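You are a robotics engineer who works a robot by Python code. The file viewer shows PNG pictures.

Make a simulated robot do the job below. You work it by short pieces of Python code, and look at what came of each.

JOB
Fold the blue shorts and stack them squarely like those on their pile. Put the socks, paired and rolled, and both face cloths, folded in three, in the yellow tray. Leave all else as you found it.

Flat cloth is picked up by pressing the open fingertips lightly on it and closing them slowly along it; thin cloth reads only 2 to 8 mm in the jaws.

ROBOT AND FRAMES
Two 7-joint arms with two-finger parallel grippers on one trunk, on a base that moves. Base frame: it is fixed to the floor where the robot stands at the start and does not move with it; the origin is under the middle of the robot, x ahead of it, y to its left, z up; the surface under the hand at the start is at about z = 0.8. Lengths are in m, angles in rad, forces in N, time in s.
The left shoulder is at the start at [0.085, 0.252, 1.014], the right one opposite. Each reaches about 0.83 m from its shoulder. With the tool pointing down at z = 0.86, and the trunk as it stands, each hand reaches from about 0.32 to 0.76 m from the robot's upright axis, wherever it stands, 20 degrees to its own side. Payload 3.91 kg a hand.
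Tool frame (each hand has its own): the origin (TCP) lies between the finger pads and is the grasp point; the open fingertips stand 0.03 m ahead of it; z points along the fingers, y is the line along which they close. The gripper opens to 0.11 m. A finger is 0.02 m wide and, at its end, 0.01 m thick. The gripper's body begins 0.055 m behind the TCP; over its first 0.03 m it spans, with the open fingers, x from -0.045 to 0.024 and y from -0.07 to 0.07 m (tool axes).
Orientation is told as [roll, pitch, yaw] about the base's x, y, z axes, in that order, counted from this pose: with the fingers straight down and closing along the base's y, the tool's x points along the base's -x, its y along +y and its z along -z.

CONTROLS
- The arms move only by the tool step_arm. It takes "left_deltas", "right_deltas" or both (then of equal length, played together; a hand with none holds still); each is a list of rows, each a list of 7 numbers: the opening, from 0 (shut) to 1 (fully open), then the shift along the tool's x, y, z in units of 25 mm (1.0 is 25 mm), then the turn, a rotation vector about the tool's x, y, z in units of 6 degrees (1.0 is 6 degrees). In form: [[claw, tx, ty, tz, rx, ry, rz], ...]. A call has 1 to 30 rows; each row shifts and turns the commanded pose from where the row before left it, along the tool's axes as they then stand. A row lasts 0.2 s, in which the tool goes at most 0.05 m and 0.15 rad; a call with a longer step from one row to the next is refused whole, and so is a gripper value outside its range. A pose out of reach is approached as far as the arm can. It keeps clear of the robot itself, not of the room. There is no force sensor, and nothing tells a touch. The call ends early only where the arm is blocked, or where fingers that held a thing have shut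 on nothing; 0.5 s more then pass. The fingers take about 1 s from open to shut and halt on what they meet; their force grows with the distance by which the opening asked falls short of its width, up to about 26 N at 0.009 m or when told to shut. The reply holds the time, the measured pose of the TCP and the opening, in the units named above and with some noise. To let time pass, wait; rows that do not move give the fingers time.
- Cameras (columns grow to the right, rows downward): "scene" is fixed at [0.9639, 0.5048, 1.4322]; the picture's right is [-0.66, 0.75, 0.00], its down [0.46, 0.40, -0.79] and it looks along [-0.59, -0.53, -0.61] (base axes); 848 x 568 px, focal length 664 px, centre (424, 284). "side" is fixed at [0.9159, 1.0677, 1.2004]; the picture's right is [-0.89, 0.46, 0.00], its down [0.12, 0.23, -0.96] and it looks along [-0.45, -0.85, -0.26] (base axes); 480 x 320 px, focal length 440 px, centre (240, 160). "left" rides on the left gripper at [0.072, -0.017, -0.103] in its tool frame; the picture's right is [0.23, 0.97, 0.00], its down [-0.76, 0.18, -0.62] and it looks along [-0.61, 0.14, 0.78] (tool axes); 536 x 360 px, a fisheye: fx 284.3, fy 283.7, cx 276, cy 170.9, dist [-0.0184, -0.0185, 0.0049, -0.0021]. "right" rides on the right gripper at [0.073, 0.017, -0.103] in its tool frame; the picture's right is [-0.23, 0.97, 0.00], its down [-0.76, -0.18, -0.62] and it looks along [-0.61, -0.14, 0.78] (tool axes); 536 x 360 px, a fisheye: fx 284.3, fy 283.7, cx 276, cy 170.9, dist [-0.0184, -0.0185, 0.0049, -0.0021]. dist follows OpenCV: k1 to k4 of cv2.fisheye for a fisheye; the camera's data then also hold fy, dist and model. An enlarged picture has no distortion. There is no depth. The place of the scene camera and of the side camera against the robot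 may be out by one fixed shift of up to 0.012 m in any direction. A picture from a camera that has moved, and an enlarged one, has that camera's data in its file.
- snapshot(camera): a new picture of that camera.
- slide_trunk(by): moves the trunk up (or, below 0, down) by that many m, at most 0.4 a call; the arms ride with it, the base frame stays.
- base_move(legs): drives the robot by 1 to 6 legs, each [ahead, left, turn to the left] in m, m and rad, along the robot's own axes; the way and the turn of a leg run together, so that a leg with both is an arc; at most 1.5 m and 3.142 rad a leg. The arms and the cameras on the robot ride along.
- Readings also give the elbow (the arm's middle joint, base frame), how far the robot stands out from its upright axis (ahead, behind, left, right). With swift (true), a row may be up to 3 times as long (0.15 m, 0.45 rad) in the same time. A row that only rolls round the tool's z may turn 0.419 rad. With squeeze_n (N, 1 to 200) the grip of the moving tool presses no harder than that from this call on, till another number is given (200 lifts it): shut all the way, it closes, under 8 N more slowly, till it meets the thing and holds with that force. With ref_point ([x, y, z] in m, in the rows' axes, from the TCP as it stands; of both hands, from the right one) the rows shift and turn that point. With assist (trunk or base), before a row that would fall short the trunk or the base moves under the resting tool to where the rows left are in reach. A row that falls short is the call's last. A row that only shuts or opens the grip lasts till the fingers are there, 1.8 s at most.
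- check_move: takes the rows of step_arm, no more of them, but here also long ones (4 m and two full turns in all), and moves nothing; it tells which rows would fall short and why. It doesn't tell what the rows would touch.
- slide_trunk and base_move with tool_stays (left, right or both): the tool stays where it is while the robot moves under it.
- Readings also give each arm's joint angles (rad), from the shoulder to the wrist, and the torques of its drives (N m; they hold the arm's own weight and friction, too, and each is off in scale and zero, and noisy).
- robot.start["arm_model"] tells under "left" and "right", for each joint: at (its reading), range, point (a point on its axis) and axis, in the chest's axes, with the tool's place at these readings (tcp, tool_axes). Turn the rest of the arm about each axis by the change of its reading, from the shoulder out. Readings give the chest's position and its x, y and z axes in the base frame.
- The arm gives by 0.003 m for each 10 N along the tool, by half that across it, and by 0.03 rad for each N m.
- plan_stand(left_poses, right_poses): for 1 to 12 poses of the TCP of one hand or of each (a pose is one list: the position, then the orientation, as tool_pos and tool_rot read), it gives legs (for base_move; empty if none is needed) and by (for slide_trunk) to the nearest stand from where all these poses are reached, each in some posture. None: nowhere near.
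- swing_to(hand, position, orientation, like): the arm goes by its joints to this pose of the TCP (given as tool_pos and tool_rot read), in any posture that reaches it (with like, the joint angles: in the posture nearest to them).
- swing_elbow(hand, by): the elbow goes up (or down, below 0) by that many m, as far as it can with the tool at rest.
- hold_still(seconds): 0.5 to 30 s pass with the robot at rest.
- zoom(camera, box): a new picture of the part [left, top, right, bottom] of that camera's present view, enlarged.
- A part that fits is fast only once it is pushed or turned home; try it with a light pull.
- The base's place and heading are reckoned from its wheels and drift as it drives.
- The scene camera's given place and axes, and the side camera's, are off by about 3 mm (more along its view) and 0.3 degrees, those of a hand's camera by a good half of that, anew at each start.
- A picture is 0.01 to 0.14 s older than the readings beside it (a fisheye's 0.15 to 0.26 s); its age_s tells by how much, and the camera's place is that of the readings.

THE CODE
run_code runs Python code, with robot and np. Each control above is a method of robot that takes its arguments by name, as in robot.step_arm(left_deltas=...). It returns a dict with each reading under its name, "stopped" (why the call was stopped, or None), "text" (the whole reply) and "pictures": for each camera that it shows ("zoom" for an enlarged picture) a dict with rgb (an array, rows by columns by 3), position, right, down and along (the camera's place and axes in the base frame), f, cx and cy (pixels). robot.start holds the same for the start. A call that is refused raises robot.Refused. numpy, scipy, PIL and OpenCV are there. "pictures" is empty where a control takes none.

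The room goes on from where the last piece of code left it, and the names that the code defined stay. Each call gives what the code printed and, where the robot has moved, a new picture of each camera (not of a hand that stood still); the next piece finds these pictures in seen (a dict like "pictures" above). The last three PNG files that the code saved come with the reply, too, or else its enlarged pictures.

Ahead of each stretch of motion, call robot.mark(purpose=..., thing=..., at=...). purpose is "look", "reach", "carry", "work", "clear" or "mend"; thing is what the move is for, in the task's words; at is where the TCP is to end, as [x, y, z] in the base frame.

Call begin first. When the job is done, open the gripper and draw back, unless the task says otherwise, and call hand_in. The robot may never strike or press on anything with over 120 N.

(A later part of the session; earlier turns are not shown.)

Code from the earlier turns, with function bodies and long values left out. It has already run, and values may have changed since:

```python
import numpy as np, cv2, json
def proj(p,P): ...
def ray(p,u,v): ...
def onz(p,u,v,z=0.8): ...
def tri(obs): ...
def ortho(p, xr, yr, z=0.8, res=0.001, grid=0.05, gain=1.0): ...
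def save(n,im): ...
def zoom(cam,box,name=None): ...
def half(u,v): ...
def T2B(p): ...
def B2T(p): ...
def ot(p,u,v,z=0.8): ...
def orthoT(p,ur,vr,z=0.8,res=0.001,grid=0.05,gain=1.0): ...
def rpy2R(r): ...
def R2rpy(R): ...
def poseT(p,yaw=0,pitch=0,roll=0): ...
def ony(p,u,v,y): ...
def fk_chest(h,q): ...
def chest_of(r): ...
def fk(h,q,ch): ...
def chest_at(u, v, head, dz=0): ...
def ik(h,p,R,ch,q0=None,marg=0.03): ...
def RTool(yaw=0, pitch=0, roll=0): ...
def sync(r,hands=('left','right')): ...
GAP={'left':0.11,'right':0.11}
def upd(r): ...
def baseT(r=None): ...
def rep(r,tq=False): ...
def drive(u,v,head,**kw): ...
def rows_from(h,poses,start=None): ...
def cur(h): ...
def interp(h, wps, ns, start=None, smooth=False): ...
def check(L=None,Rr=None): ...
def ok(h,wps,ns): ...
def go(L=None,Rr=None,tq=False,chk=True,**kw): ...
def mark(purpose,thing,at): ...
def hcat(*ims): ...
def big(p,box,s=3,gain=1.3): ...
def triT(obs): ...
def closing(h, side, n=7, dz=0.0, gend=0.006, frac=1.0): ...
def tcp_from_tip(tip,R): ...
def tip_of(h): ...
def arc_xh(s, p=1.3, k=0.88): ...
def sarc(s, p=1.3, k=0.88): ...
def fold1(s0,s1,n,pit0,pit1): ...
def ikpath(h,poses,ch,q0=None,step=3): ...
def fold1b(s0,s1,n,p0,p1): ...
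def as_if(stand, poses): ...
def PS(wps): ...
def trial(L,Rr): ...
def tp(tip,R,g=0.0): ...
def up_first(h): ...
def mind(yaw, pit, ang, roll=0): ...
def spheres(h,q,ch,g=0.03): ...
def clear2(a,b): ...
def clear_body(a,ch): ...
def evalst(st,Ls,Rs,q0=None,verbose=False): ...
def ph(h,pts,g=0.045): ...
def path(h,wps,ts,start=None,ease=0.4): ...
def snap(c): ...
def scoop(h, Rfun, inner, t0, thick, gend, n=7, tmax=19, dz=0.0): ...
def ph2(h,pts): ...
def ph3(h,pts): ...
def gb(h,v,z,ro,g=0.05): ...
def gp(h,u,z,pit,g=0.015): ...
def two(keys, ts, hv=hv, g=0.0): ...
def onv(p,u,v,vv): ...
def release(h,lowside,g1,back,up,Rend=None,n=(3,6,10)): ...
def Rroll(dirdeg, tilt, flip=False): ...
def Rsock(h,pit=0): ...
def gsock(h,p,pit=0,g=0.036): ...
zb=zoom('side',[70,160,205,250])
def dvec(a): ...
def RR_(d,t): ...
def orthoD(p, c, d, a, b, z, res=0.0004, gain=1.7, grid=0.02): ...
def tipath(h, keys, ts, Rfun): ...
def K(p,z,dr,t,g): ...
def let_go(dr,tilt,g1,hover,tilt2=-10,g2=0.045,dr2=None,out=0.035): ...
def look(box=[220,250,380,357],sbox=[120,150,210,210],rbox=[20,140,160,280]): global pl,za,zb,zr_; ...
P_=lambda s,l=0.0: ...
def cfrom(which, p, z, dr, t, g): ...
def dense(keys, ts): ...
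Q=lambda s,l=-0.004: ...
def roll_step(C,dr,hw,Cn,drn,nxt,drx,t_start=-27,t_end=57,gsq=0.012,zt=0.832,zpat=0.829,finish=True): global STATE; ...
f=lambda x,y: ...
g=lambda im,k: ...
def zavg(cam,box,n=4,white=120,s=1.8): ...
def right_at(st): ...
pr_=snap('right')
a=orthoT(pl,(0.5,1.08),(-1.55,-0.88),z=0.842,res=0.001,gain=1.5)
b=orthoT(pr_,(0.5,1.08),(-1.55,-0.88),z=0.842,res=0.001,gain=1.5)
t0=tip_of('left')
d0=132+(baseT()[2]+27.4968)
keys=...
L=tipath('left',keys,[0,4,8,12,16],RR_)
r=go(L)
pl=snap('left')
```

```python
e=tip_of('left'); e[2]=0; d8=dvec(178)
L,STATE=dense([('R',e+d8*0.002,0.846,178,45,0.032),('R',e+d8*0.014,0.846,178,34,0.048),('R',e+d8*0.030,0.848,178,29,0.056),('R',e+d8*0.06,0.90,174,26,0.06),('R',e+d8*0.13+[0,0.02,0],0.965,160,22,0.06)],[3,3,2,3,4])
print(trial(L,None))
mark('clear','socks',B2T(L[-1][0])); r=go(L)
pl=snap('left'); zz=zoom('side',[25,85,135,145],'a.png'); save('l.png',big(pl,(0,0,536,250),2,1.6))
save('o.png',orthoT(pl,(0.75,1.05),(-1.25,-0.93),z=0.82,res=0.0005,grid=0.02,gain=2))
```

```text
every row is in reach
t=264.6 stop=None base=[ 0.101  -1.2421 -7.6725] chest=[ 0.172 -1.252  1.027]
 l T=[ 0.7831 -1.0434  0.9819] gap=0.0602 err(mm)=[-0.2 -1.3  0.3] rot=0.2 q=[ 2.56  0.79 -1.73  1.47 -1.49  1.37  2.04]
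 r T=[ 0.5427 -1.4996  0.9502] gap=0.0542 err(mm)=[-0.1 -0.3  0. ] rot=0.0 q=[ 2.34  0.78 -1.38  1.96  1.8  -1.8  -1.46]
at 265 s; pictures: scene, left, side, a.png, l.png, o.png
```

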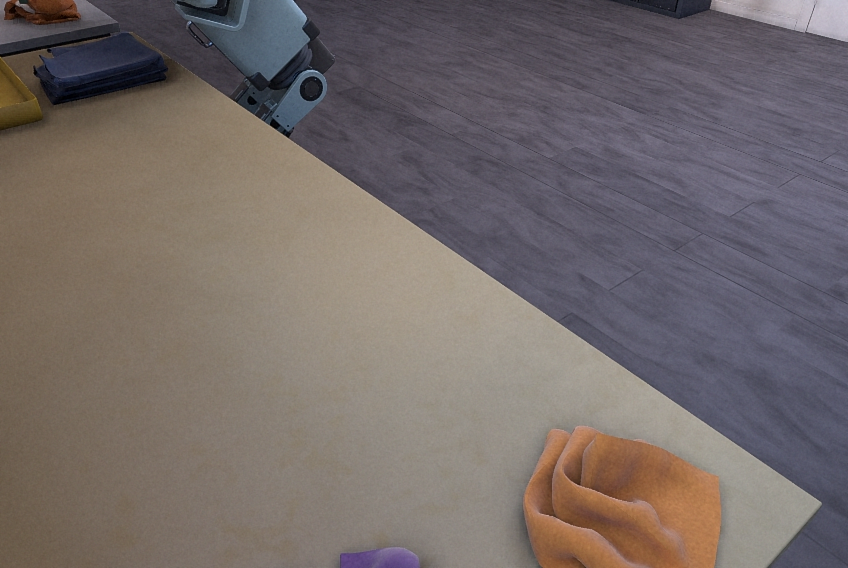

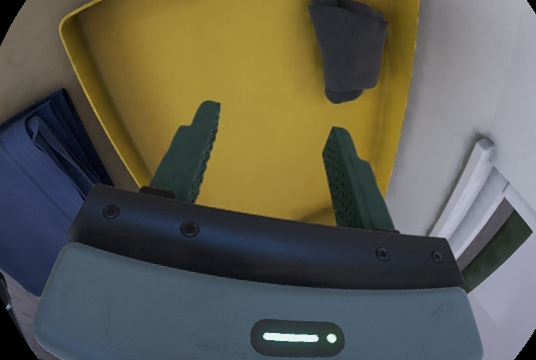

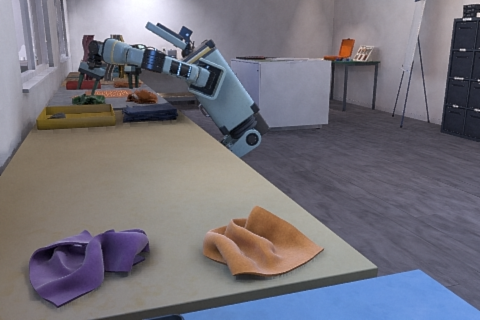

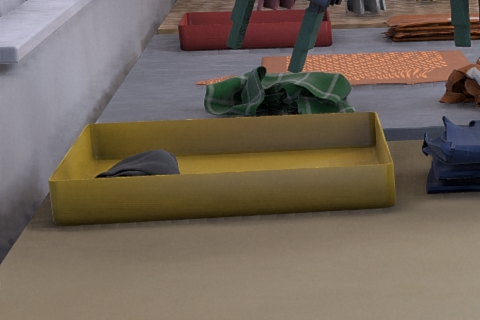

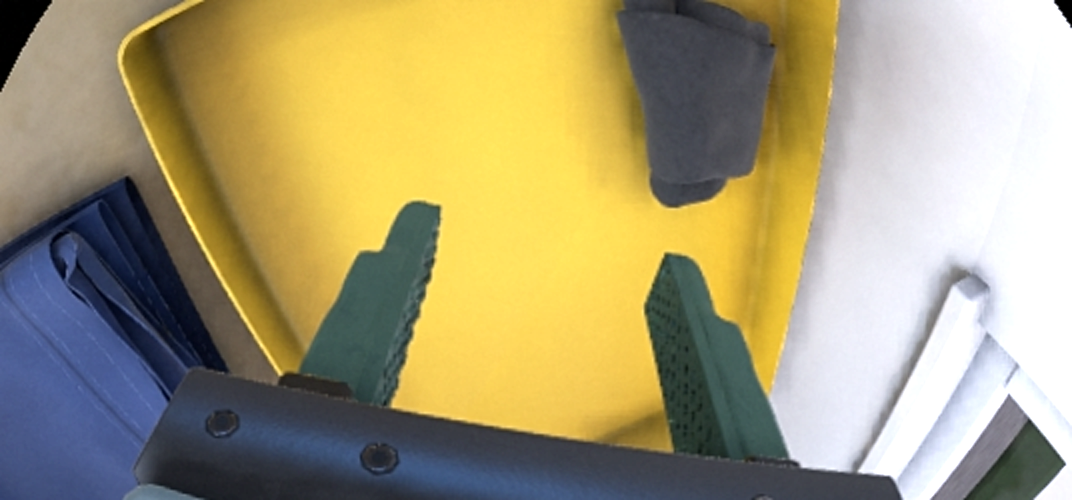

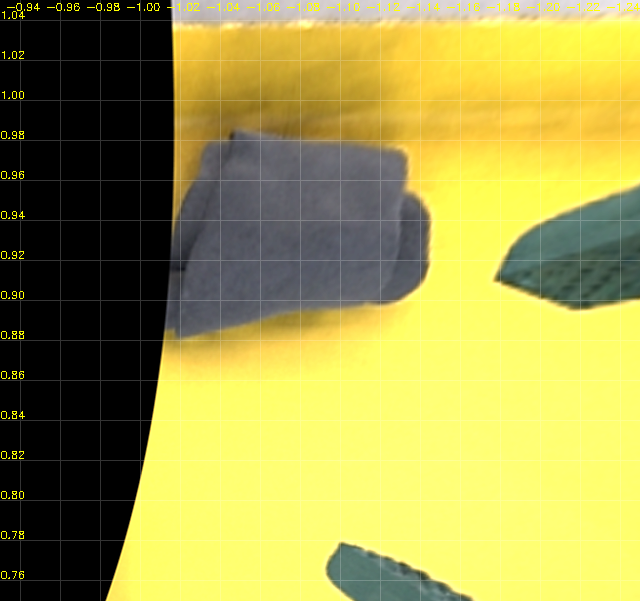

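```python
zo=zoom('scene',[500,400,752,568]); zs1=zoom('side',[195,195,335,288]); zs2=zoom('side',[20,215,160,308])
save('a.png',cv2.resize(np.clip(zo['rgb']*1.25,0,255).astype(np.uint8),None,fx=1.3,fy=1.3,interpolation=cv2.INTER_CUBIC))
save('b.png',cv2.resize(np.clip(zs1['rgb']*1.25,0,255).astype(np.uint8),None,fx=2.5,fy=2.5,interpolation=cv2.INTER_CUBIC))
save('c.png',cv2.resize(np.clip(zs2['rgb']*1.6,0,255).astype(np.uint8),None,fx=2.5,fy=2.5,interpolation=cv2.INTER_CUBIC))
```

```text
at 265 s; pictures: a.png, b.png, c.png
```

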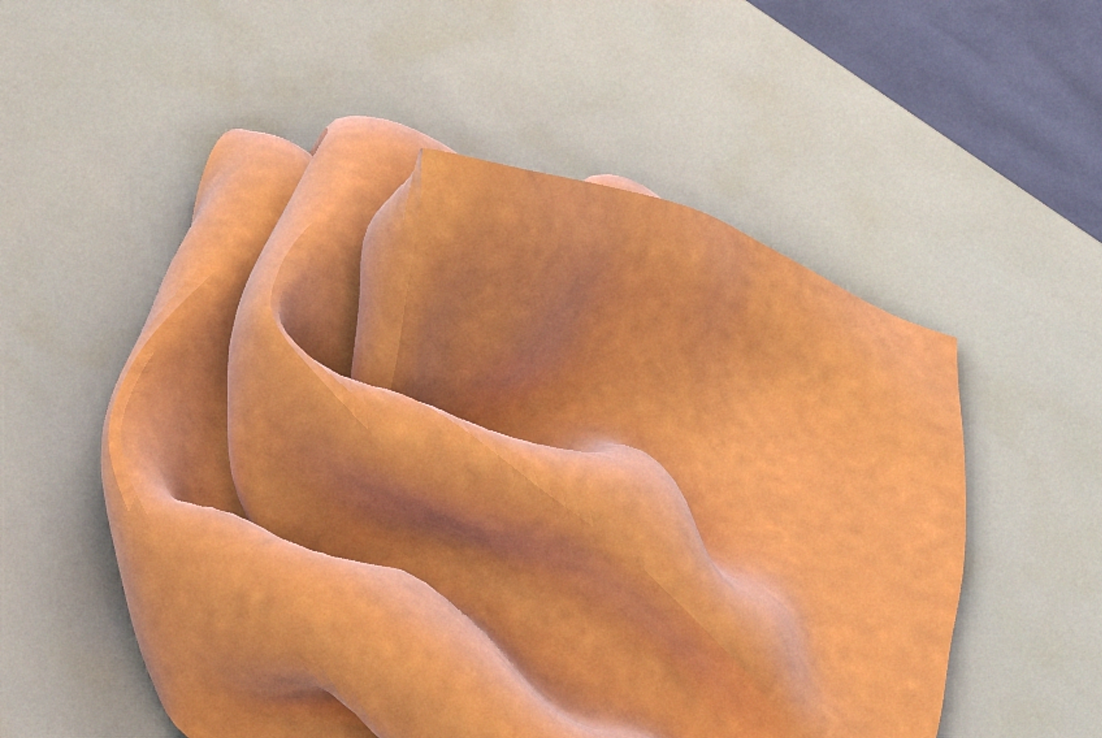

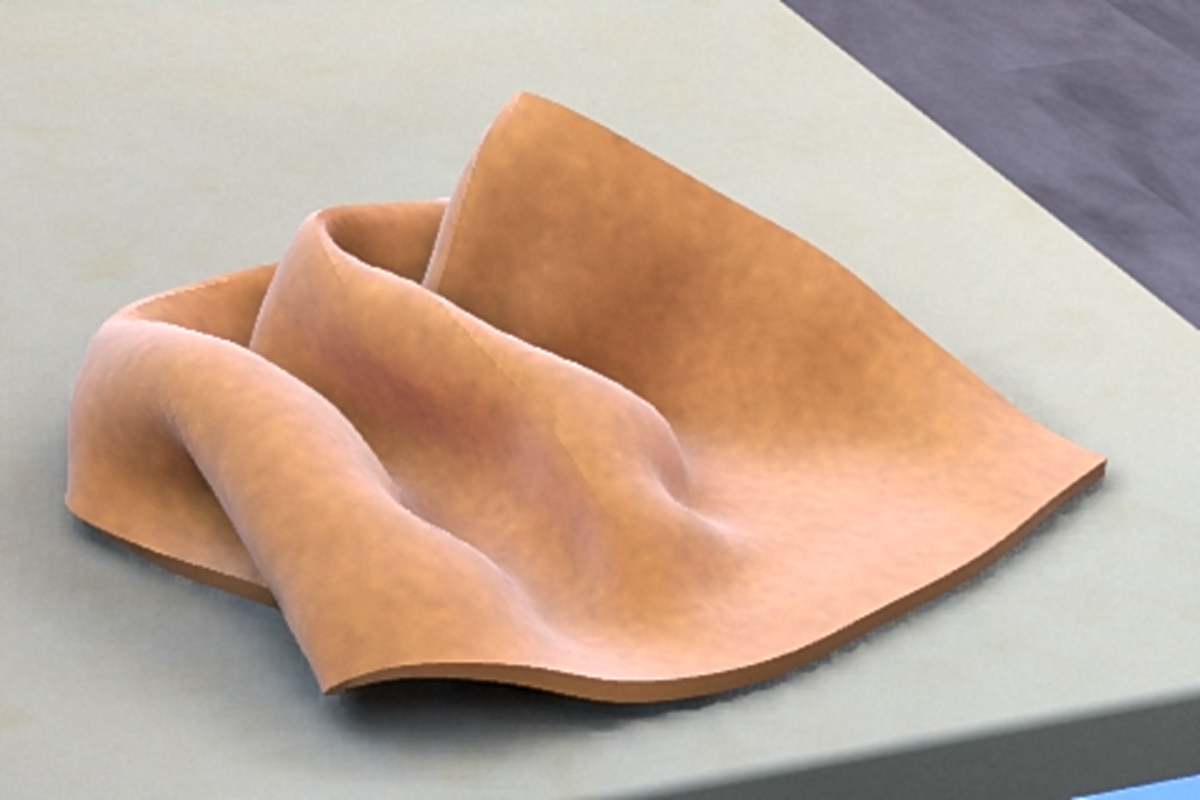

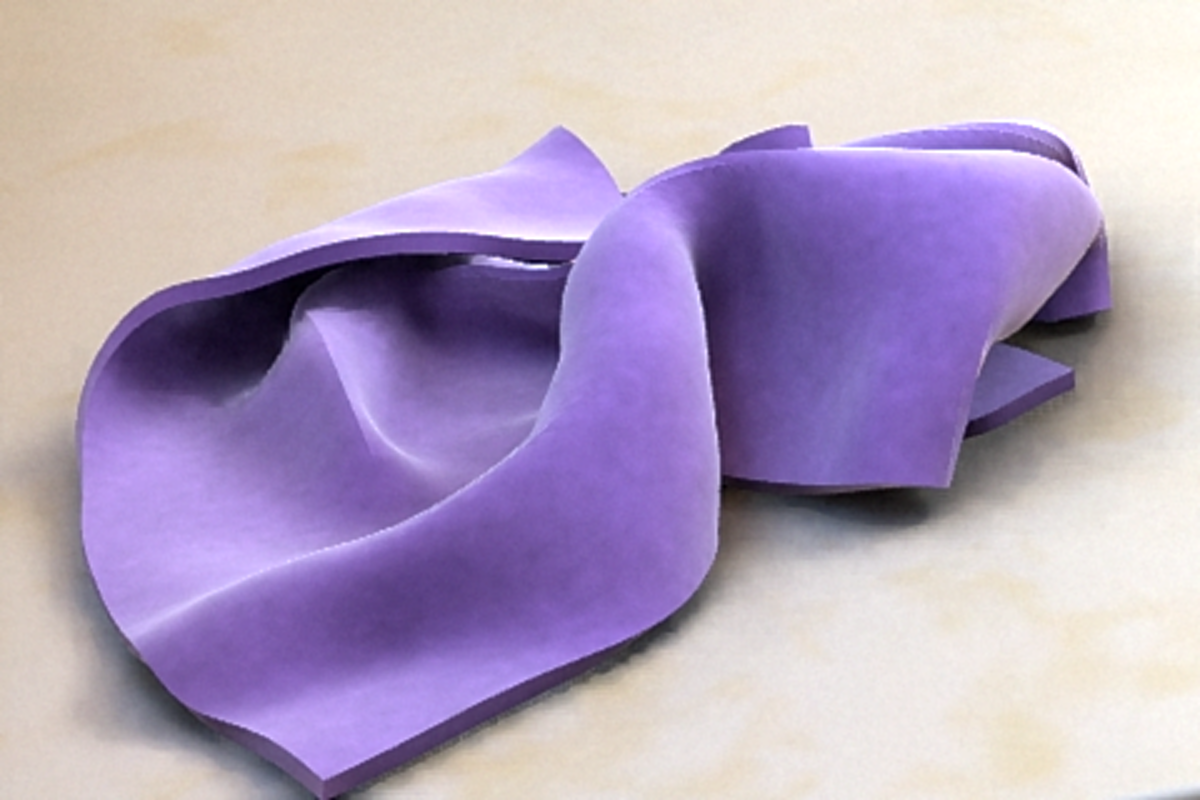

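```python
A,e1=triT([(zo,957/1.3,337/1.3),(zs1,1105/2.5,463/2.5)]); B,e2=triT([(zo,421/1.3,149/1.3),(zs1,522/2.5,93/2.5)])
C=ot(zs1,327/2.5,690/2.5,0.805); M=ot(zs1,700/2.5,680/2.5,0.804); Dd=ot(zs1,70/2.5,505/2.5,0.803)
print(A,e1,B,e2,C,M,Dd,np.linalg.norm(A-B),np.linalg.norm(A-M)+np.linalg.norm(M-C))
print('thick px', (478-460)/2.5/zs1['f']*np.linalg.norm(B2T(zs1['position'])-A))
for nm,q,z in [('P1',(325,785),0.804),('P2',(1072,378),0.804),('P3',(948,486),0.81),('P4',(1110,305),0.803),('P5',(560,127),0.83),('P6',(806,126),0.83)]:
    print(nm,ot(zs2,q[0]/2.5,q[1]/2.5,z))
print(B2T(zs1['position']),B2T(zo['position']))
```

```text
[0.3207 0.5096 0.8071] [0.0022 0.0022] [0.4298 0.4135 0.8739] [0.0007 0.0007] [0.521  0.5504 0.805 ] [0.4465 0.5683 0.804 ] [0.5517 0.452  0.803 ] 0.16000081249793707 0.21548258223734876
thick px 0.00427911412198183
P1 [0.8054 0.5554 0.804 ]
P2 [0.6609 0.441  0.804 ]
P3 [0.6908 0.4916 0.81  ]
P4 [0.6488 0.4063 0.803 ]
P5 [0.767  0.3285 0.83  ]
P6 [0.7115 0.3456 0.83  ]
[0.71933994 1.20873481 1.2004    ] [0.8630398 0.6622704 1.4322   ]
at 265 s; pictures: none, as the robot has not moved
```

```python
mark('reach','face cloths',[0.54,0.56,0.98]); r=drive(-0.03,0.15,12)
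pl=snap('left'); pr_=snap('right')
save('l.png',big(pl,(0,0,536,260),2.4,1.3))
```

```text
t=276.9 stop=None base=[-0.0333  0.1593 12.3237] chest=[0.035 0.173 1.027]
 l T=[0.539  0.5767 0.982 ] gap=0.0602 err(mm)=[0. 0. 0.] rot=0.0 q=[ 2.56  0.79 -1.73  1.47 -1.49  1.37  2.04]
 r T=[0.468  0.0659 0.9502] gap=0.0542 err(mm)=[0. 0. 0.] rot=0.0 q=[ 2.34  0.78 -1.38  1.96  1.8  -1.8  -1.46]
at 277 s; pictures: scene, right, left, side, l.png
```

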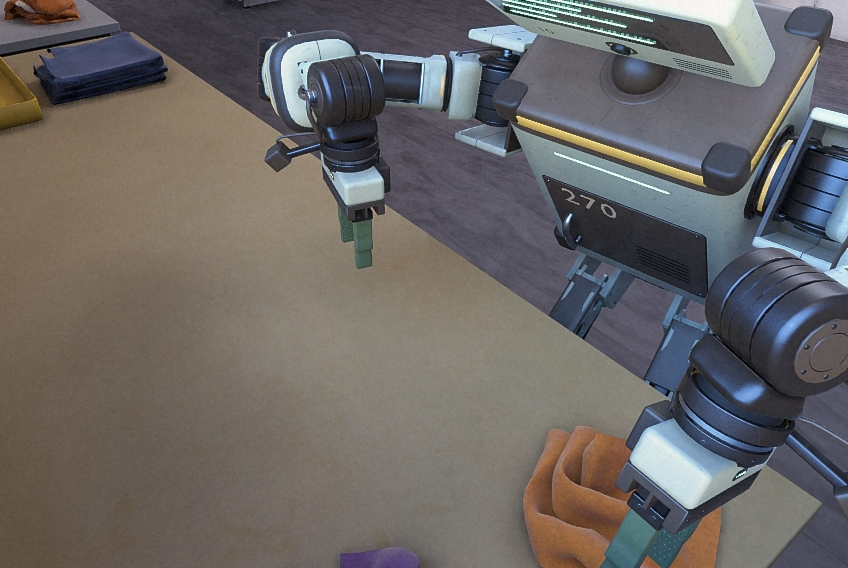

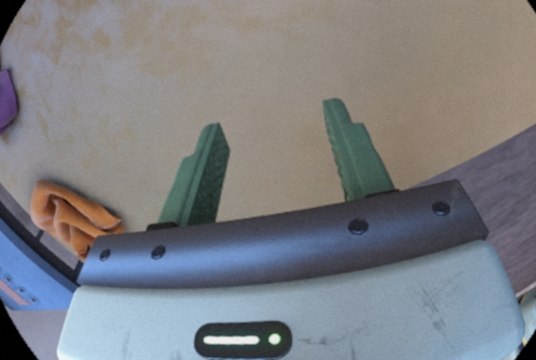

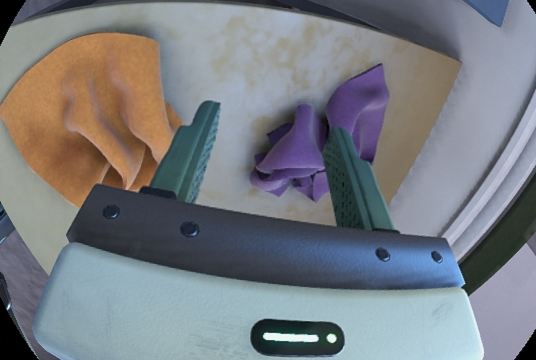

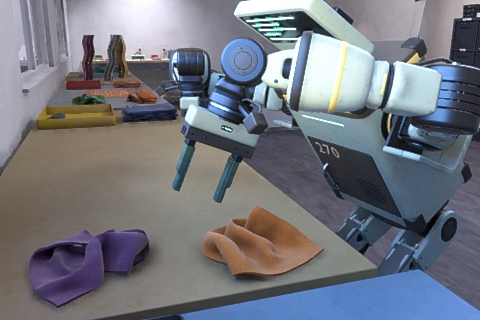

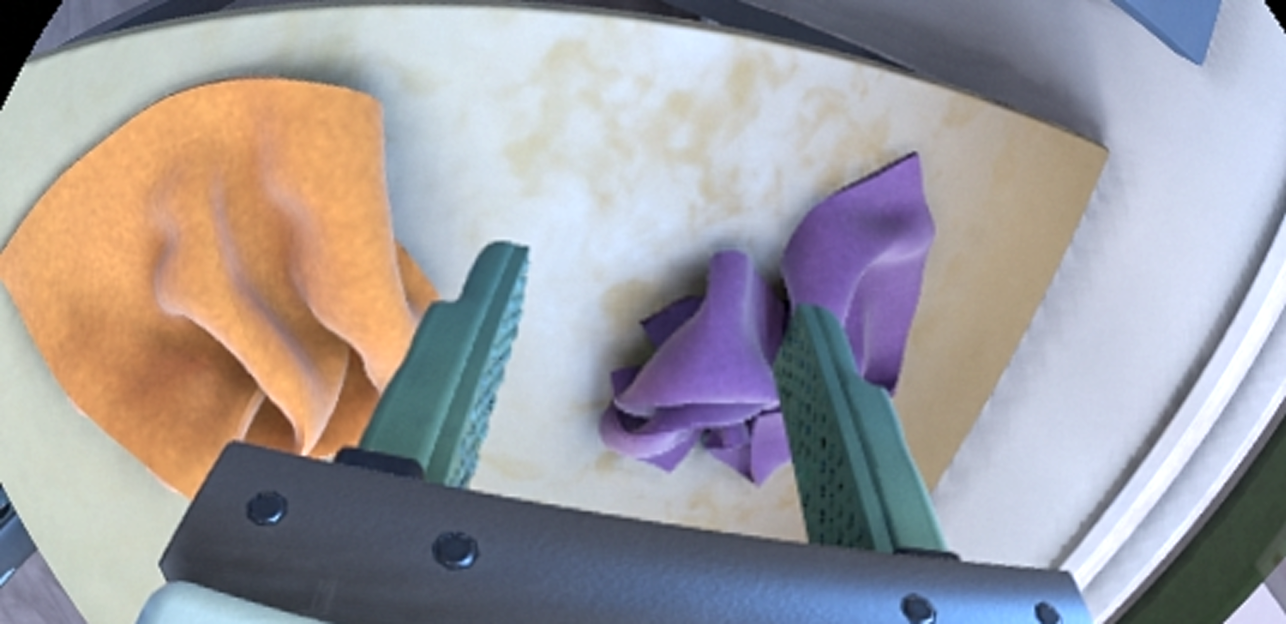

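```python
zl1=zoom('left',[0,20,200,220]); zl2=zoom('left',[235,55,400,220]); zr1=zoom('right',[20,170,130,280])
f2=lambda z,k=1.3,s=1.5: cv2.resize(np.clip(z['rgb']*k,0,255).astype(np.uint8),None,fx=s,fy=s,interpolation=cv2.INTER_CUBIC)
save('a.png',hcat(f2(zl1,1.1,1.3),f2(zr1,1.3,1.3))); save('b.png',f2(zl2,1.6,2))
save('o.png',orthoT(pl,(0.22,1.05),(0.2,0.68),z=0.80,res=0.0008,grid=0.05,gain=1.2))
```

```text
at 277 s; pictures: a.png, b.png, o.png
```

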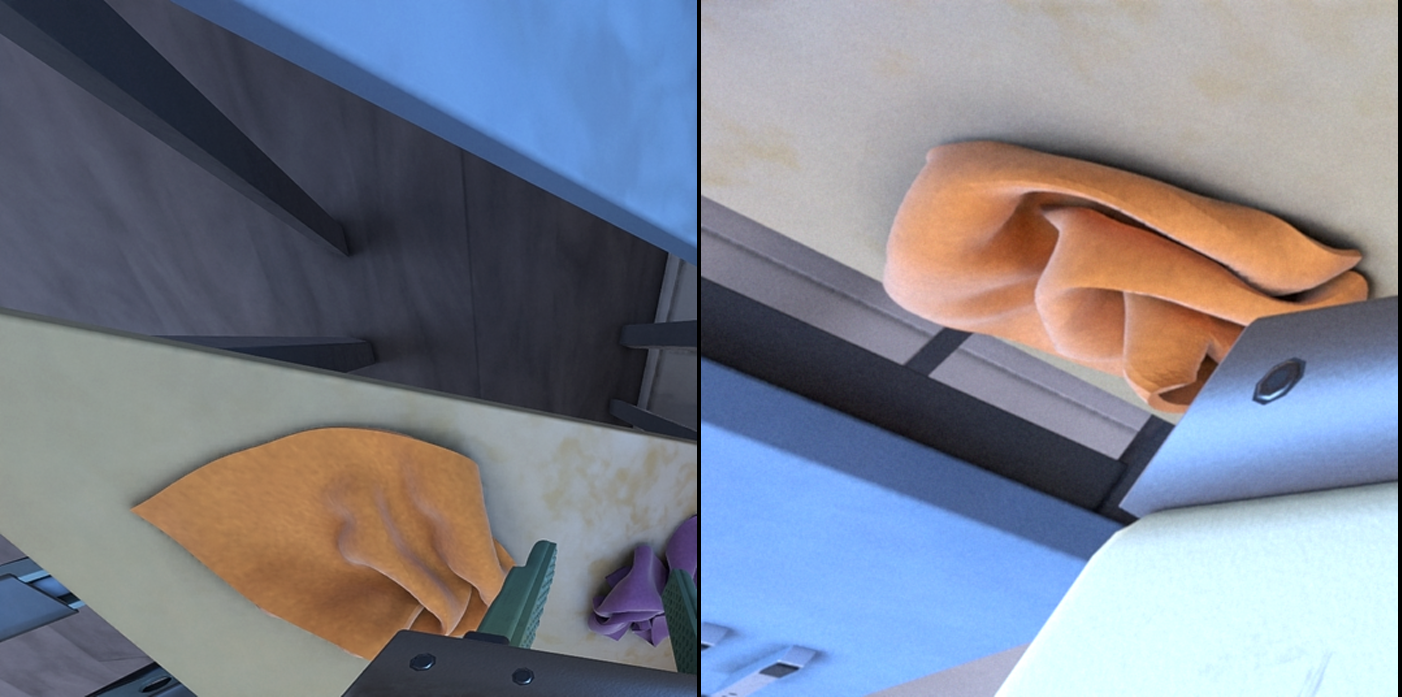

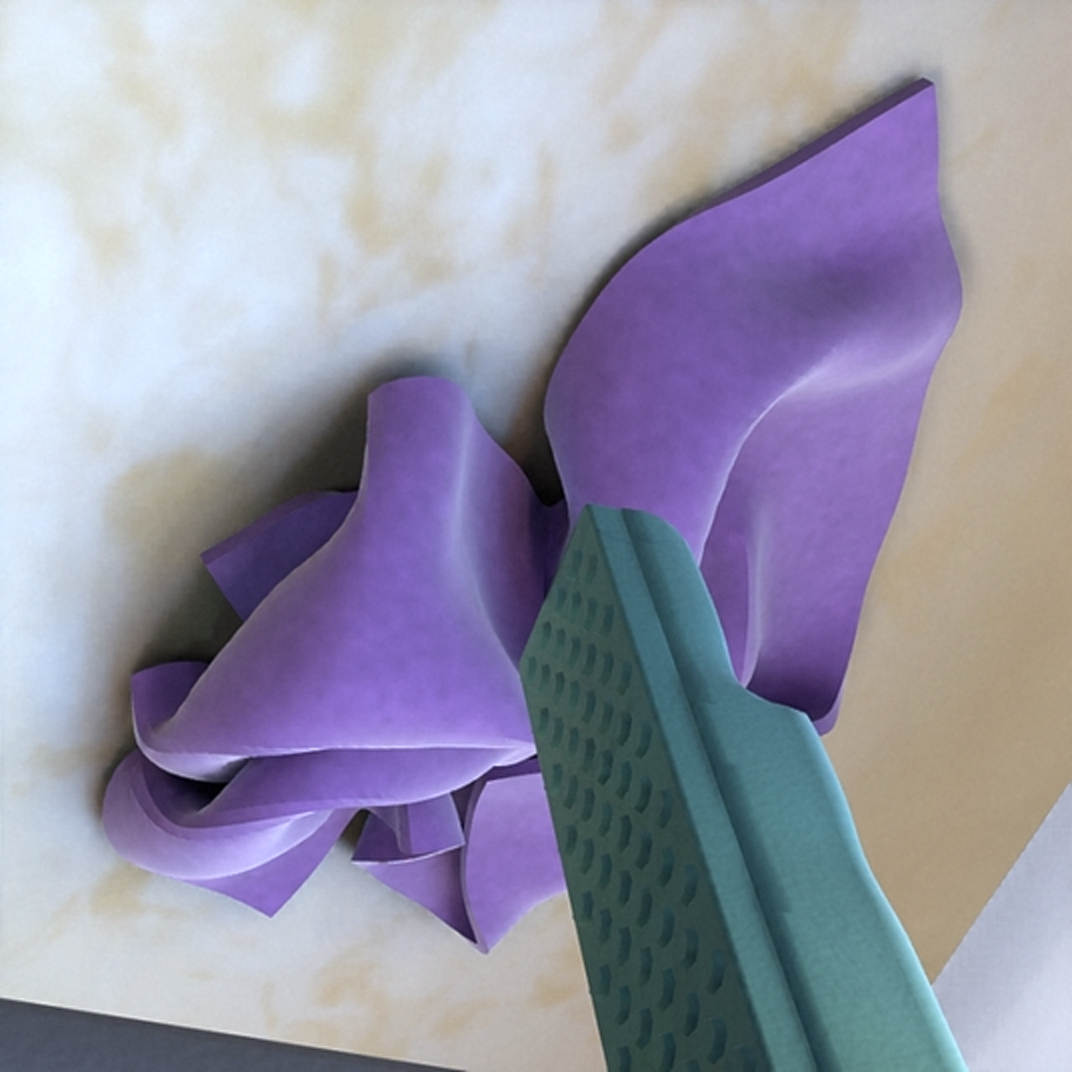

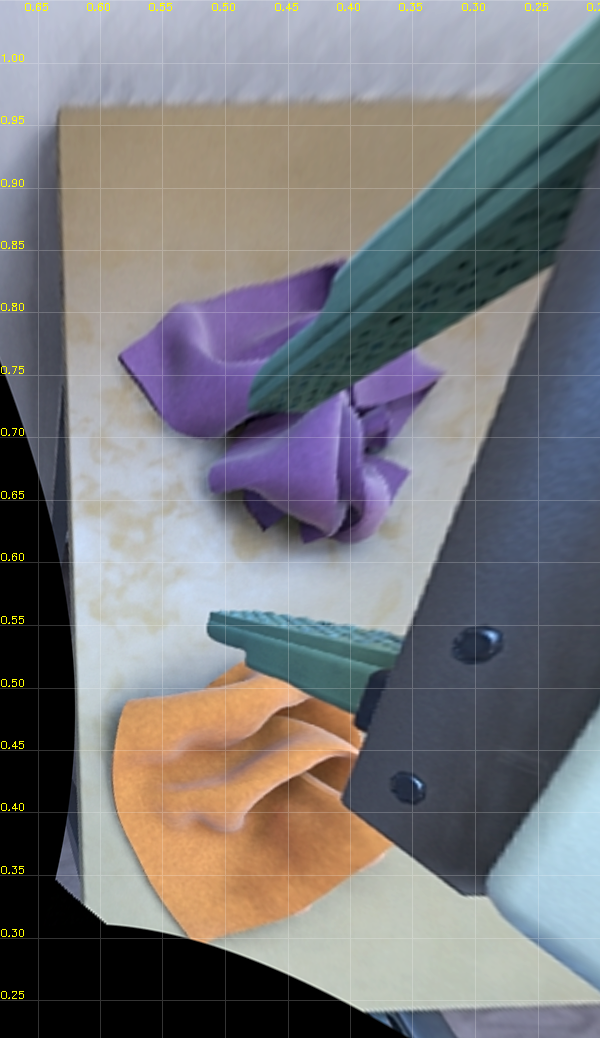

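```python
def edge_match(p1,pts1,p2,poly2,n=200):
    poly=np.array(poly2,float); s=np.linspace(0,len(poly)-1,n); Q=np.c_[np.interp(s,range(len(poly)),poly[:,0]),np.interp(s,range(len(poly)),poly[:,1])]
    out=[]
    for a in pts1:
        best=min((np.sum(tri([(p1,*a),(p2,*q)])[1]),i) for i,q in enumerate(Q))
        out.append(triT([(p1,*a),(p2,*Q[best[1]])])[0])
    return np.array(out)
E=edge_match(zo,[(x/1.3,y/1.3) for x,y in [(957,337),(900,320),(850,293),(780,253),(700,212),(600,184),(500,164),(421,149)]],zs1,[(x/2.5,y/2.5) for x,y in [(1105,460),(1040,428),(960,365),(870,287),(815,247),(700,180),(600,122),(522,93)]])
print(E)
# the same corner in the robot's present frame
zl1=zoom('left',[0,60,120,180]); save('a.png',f2(zl1,1.1,1.5)); print(ot(zl1,0,0), ot(pl,0,110,0.803))
za=zoom('side',[280,225,335,262]); save('b.png',f2(za,1.2,2))
```

```text
[[0.321  0.5097 0.8078]
 [0.3203 0.496  0.8023]
 [0.3207 0.4822 0.7996]
 [0.327  0.4641 0.8031]
 [0.349  0.4497 0.8231]
 [0.382  0.4372 0.8476]
 [0.4116 0.4252 0.8664]
 [0.4272 0.4124 0.8716]]
[0.3237 0.6063 0.8   ] [0.3004 0.5242 0.803 ]
at 277 s; pictures: a.png, b.png
```

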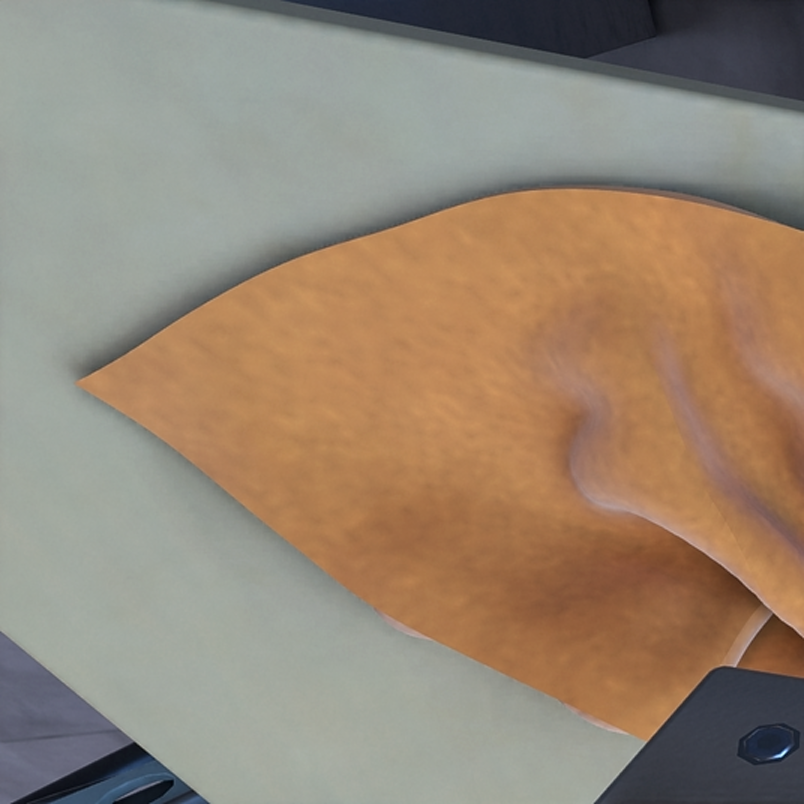

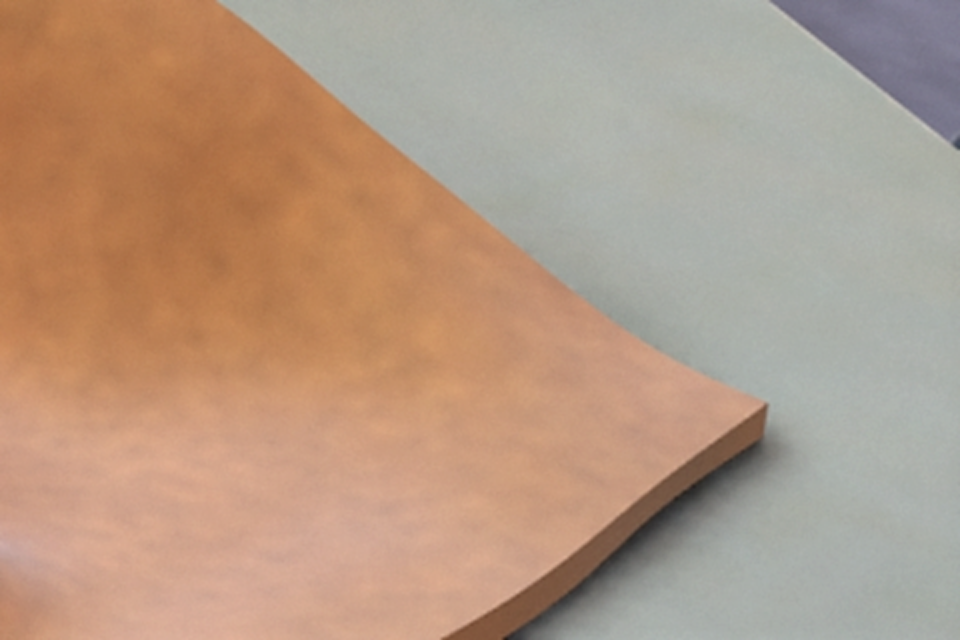

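```python
for nm,q,z in [('A',(77,384),0.803),('AC1',(180,322),0.8005),('AC2',(300,257),0.8),('AB1',(160,437),0.802),('AB2',(260,516),0.802),('AB3',(380,612),0.805)]:
    print(nm,ot(zl1,q[0]/1.5,q[1]/1.5,z))
print(cur('left'),cur('right'))
```

```text
A [0.2946 0.5238 0.803 ]
AC1 [0.3187 0.5414 0.8005]
AC2 [0.3477 0.5613 0.8   ]
AB1 [0.3011 0.509  0.802 ]
AB2 [0.3089 0.4836 0.802 ]
AB3 [0.3223 0.4474 0.805 ]
(array([0.53900355, 0.57671832, 0.982     ]), array([[ 0.17036821,  0.9142281 ,  0.36764339],
       [ 0.98537844, -0.1588232 , -0.06168078],
       [ 0.002     ,  0.37277631, -0.92791908]]), 0.06) (array([0.4680251 , 0.06591892, 0.9502    ]), array([[ 9.12028691e-01, -4.10125583e-01,  8.20252260e-04],
       [-4.10126403e-01, -9.12026867e-01,  1.82405617e-03],
       [ 5.42101086e-20, -1.99999867e-03, -9.99998000e-01]]), 0.054)
at 277 s; pictures: none, as the robot has not moved
```

```python
cA=np.array([0.2948,0.5238,0]); DA=163; dA=dvec(DA)
keys=[(0.36,0.53,0.90,170,12),(cA[0]+0.012,cA[1]-0.004,0.80,DA,5),(cA[0]+0.03,cA[1]-0.01,0.803,DA,25),(cA[0]+0.03,cA[1]-0.01,0.806,DA,35),(0.40,0.50,1.0,175,15),(0.5,0.40,1.22,185,10)]
Ls=[(T2B(tcp_from_tip(k[:3],RR_(k[3],k[4]))),RR_(k[3],k[4]),0.02) for k in keys]
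pr,Rr_,gr=cur('right'); b0=baseT()
evalst(tuple(b0),Ls,[right_at(b0)]*len(Ls),verbose=True)
```

```text
[0.    0.363 0.171 1.959] [ 2.62  1.14 -1.74  2.17 -1.41  1.49  2.21] [ 2.34  0.78 -1.38  1.96  1.8  -1.81 -1.46] low 0.967
[0.    0.37  0.146 1.959] [ 2.47  1.19 -1.87  2.33 -1.57  1.4   2.18] [ 2.34  0.78 -1.38  1.96  1.8  -1.81 -1.46] low 0.875
[0.    0.384 0.138 1.959] [ 2.43  1.38 -1.88  2.48 -1.85  1.13  2.22] [ 2.34  0.78 -1.38  1.96  1.8  -1.81 -1.46] low 0.852
[0.017 0.4   0.158 1.959] [ 2.55  1.48 -2.06  2.48 -1.92  0.94  2.14] [ 2.34  0.78 -1.38  1.96  1.8  -1.81 -1.46] low 0.84
[0.    0.33  0.171 1.959] [ 2.89  0.93 -1.82  1.96 -1.23  1.52  2.28] [ 2.34  0.78 -1.38  1.96  1.8  -1.81 -1.46] low 0.978
[0.012 0.275 0.171 0.756] [ 2.94  0.17 -1.58  0.76 -1.2   1.98  2.13] [ 2.34  0.78 -1.38  1.96  1.8  -1.81 -1.46] low 0.978
at 277 s; pictures: none, as the robot has not moved
```

```python
t0=tip_of('left'); d0=160+(baseT()[2]+7.6725); print(d0)
k1=cfrom('R',cA-dA*0.038,0.7985,DA,3,0.048)
L=tipath('left',[K(t0,t0[2],d0,22,0.06),K((0.37,0.53),0.90,170,10,0.052),K(k1,0.835,DA,4,0.048),k1],[0,6,9,13],RR_)
mark('reach','orange face cloth',B2T(L[-1][0])); r=go(L); STATE=[DA,3,0.048]
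def lookA(sc,sd,hand='left',hb=(120,0,400,180)):
    global za,zb,pl
    za=zoom('scene',sc); zb=zoom('side',sd); pl=snap(hand)
    save('z1.png',hcat(g(cv2.resize(za['rgb'],None,fx=.8,fy=.8,interpolation=cv2.INTER_AREA),1.15),g(cv2.resize(zb['rgb'],None,fx=1.42,fy=1.42,interpolation=cv2.INTER_CUBIC),1.15)))
    save('z2.png',big(pl,hb,3,1.15))
lookA([640,410,790,510],[270,205,350,258])
```

```text
179.9962
t=279.7 stop=None base=[-0.0332  0.1591 12.3237] chest=[0.035 0.172 1.026]
 l T=[0.3068 0.5196 0.8297] gap=0.0490 err(mm)=[ 0.  -0.6  2.5] rot=0.3 q=[ 2.46  1.17 -1.87  2.3  -1.55  1.42  2.18]
 r T=[0.4679 0.0653 0.9504] gap=0.0542 err(mm)=[-0.1 -0.6  0.2] rot=0.2 q=[ 2.34  0.78 -1.38  1.96  1.8  -1.81 -1.46]
at 280 s; pictures: scene, left, side, z1.png, z2.png
```

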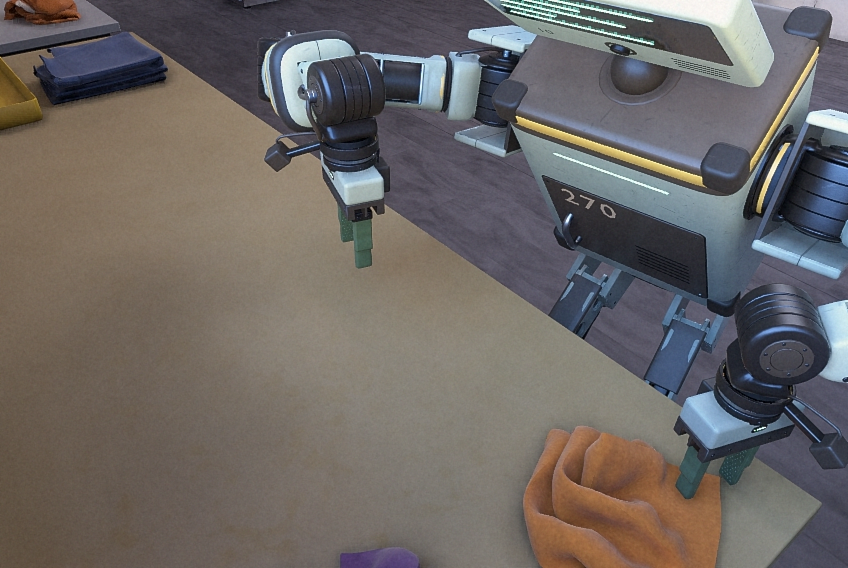

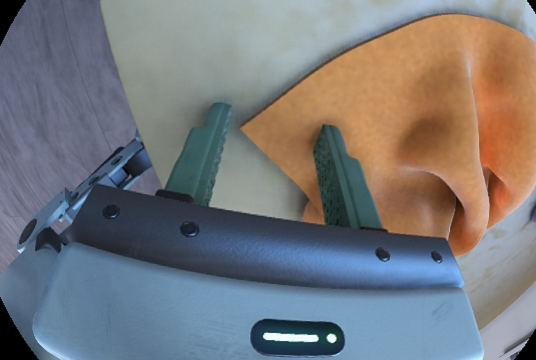

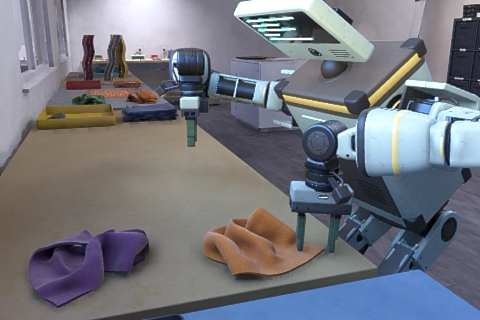

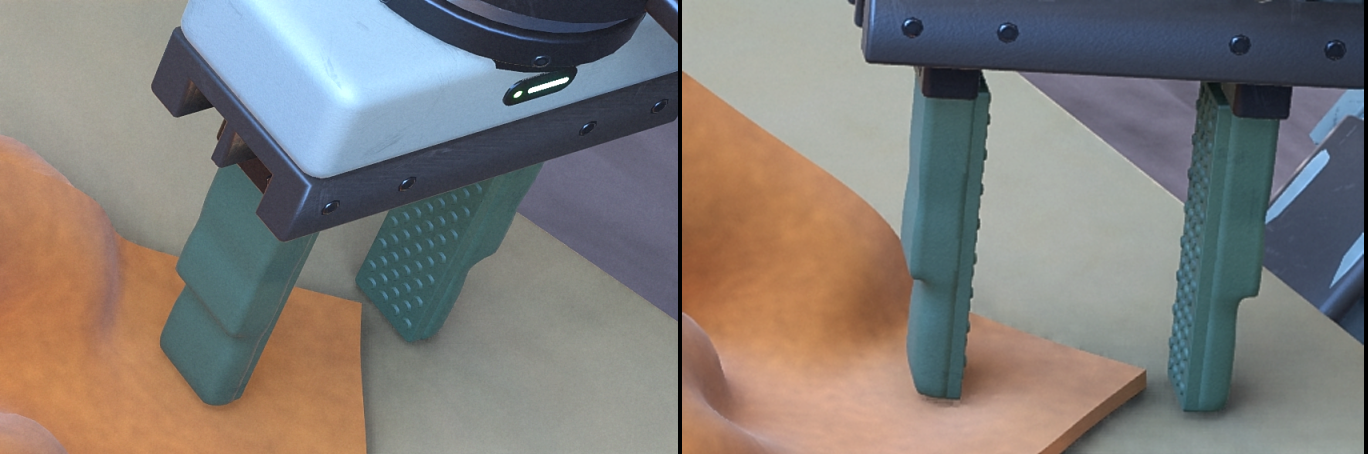

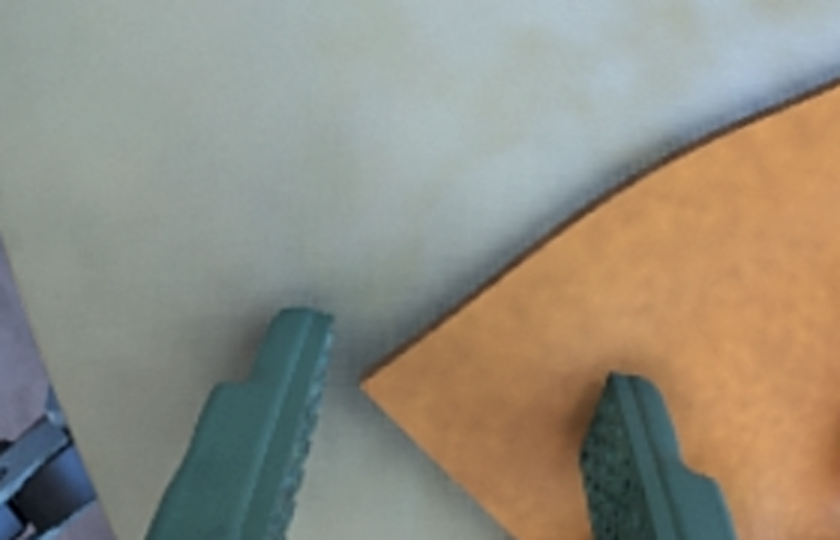

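```python
Rp=cA-dA*0.038
L,STATE=dense([('R',Rp,0.7995,DA,4,0.039),('R',Rp,0.7995,DA,3,0.026)],[2,3])
mark('reach','orange face cloth',B2T(L[-1][0])); r=go(L)
lookA([640,410,790,510],[270,205,350,258])
```

```text
t=281.0 stop=None base=[-0.0332  0.1591 12.3237] chest=[0.035 0.172 1.026]
 l T=[0.317  0.5169 0.8301] gap=0.0255 err(mm)=[-0.3 -0.   1.3] rot=0.1 q=[ 2.45  1.14 -1.86  2.27 -1.54  1.42  2.18]
 r T=[0.4681 0.0653 0.9503] gap=0.0542 err(mm)=[ 0.1 -0.6  0.1] rot=0.0 q=[ 2.34  0.78 -1.38  1.96  1.8  -1.81 -1.46]
at 281 s; pictures: scene, left, side, z1.png, z2.png
```

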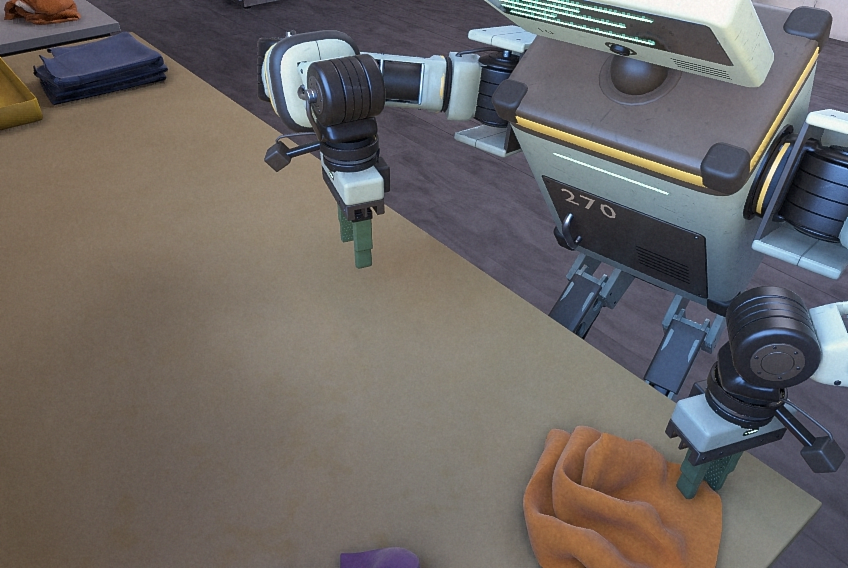

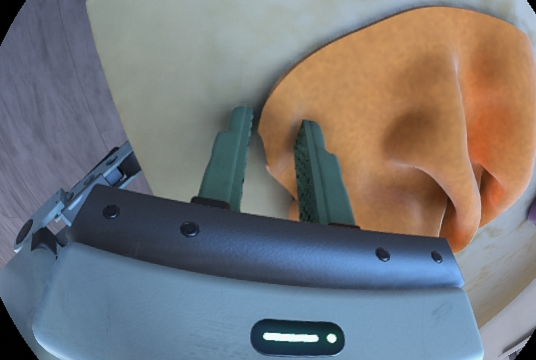

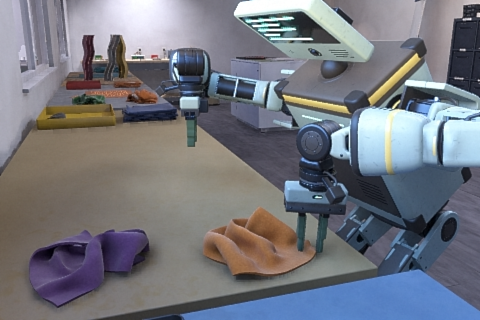

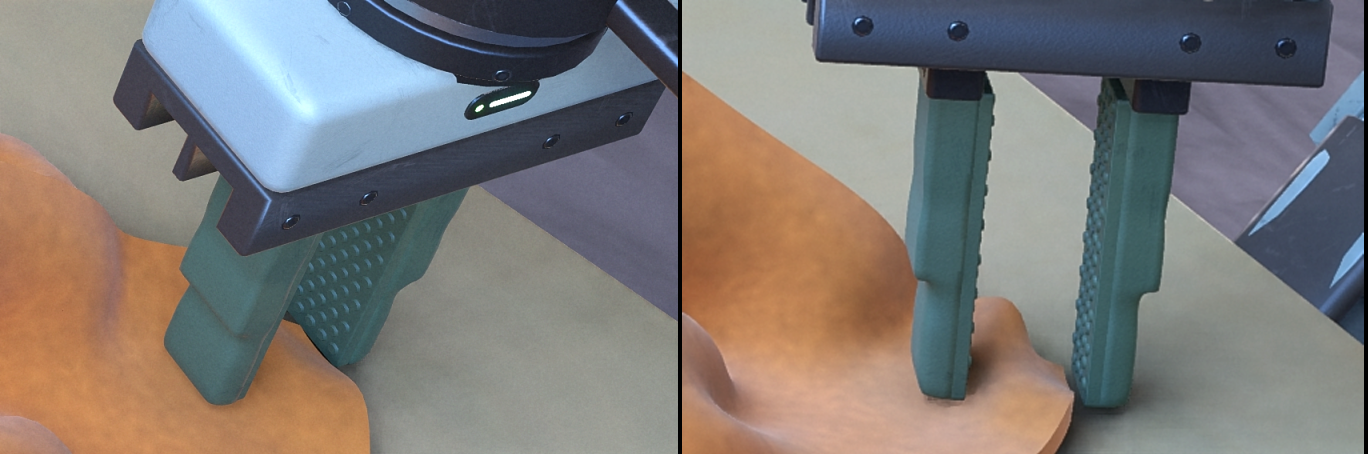

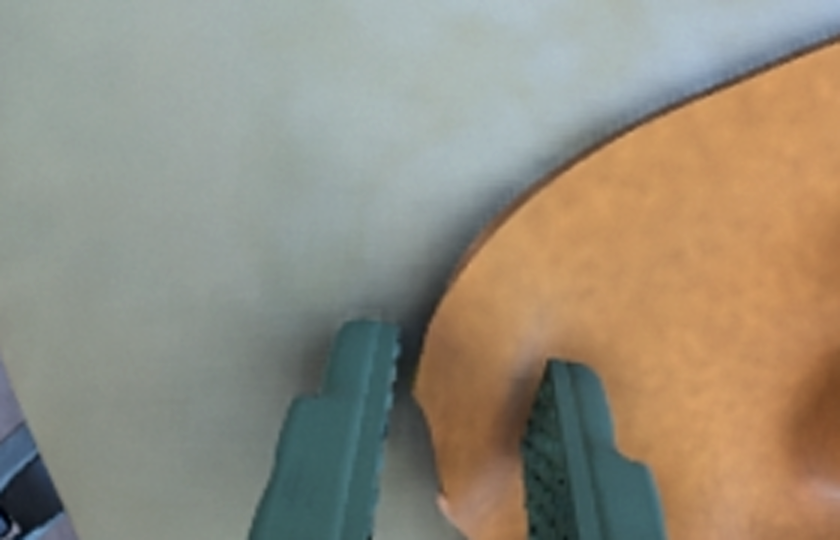

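```python
L,STATE=dense([('R',Rp,0.7995,DA,-7,0.020),('R',Rp,0.7995,DA,-4,0.014)],[2,2])
mark('reach','orange face cloth',B2T(L[-1][0])); r=go(L)
lookA([660,440,750,500],[280,222,330,255])
```

```text
t=282.2 stop=None base=[-0.0332  0.1591 12.3237] chest=[0.034 0.172 1.032]
 l T=[0.3262 0.5131 0.8315] gap=0.0133 err(mm)=[-0.2 -1.   1.6] rot=0.3 q=[ 2.42  1.04 -1.86  2.17 -1.48  1.49  2.17]
 r T=[0.468  0.0654 0.9502] gap=0.0542 err(mm)=[-0.  -0.5  0. ] rot=0.1 q=[ 2.33  0.78 -1.38  1.96  1.78 -1.8  -1.46]
at 282 s; pictures: scene, left, side, z1.png, z2.png
```

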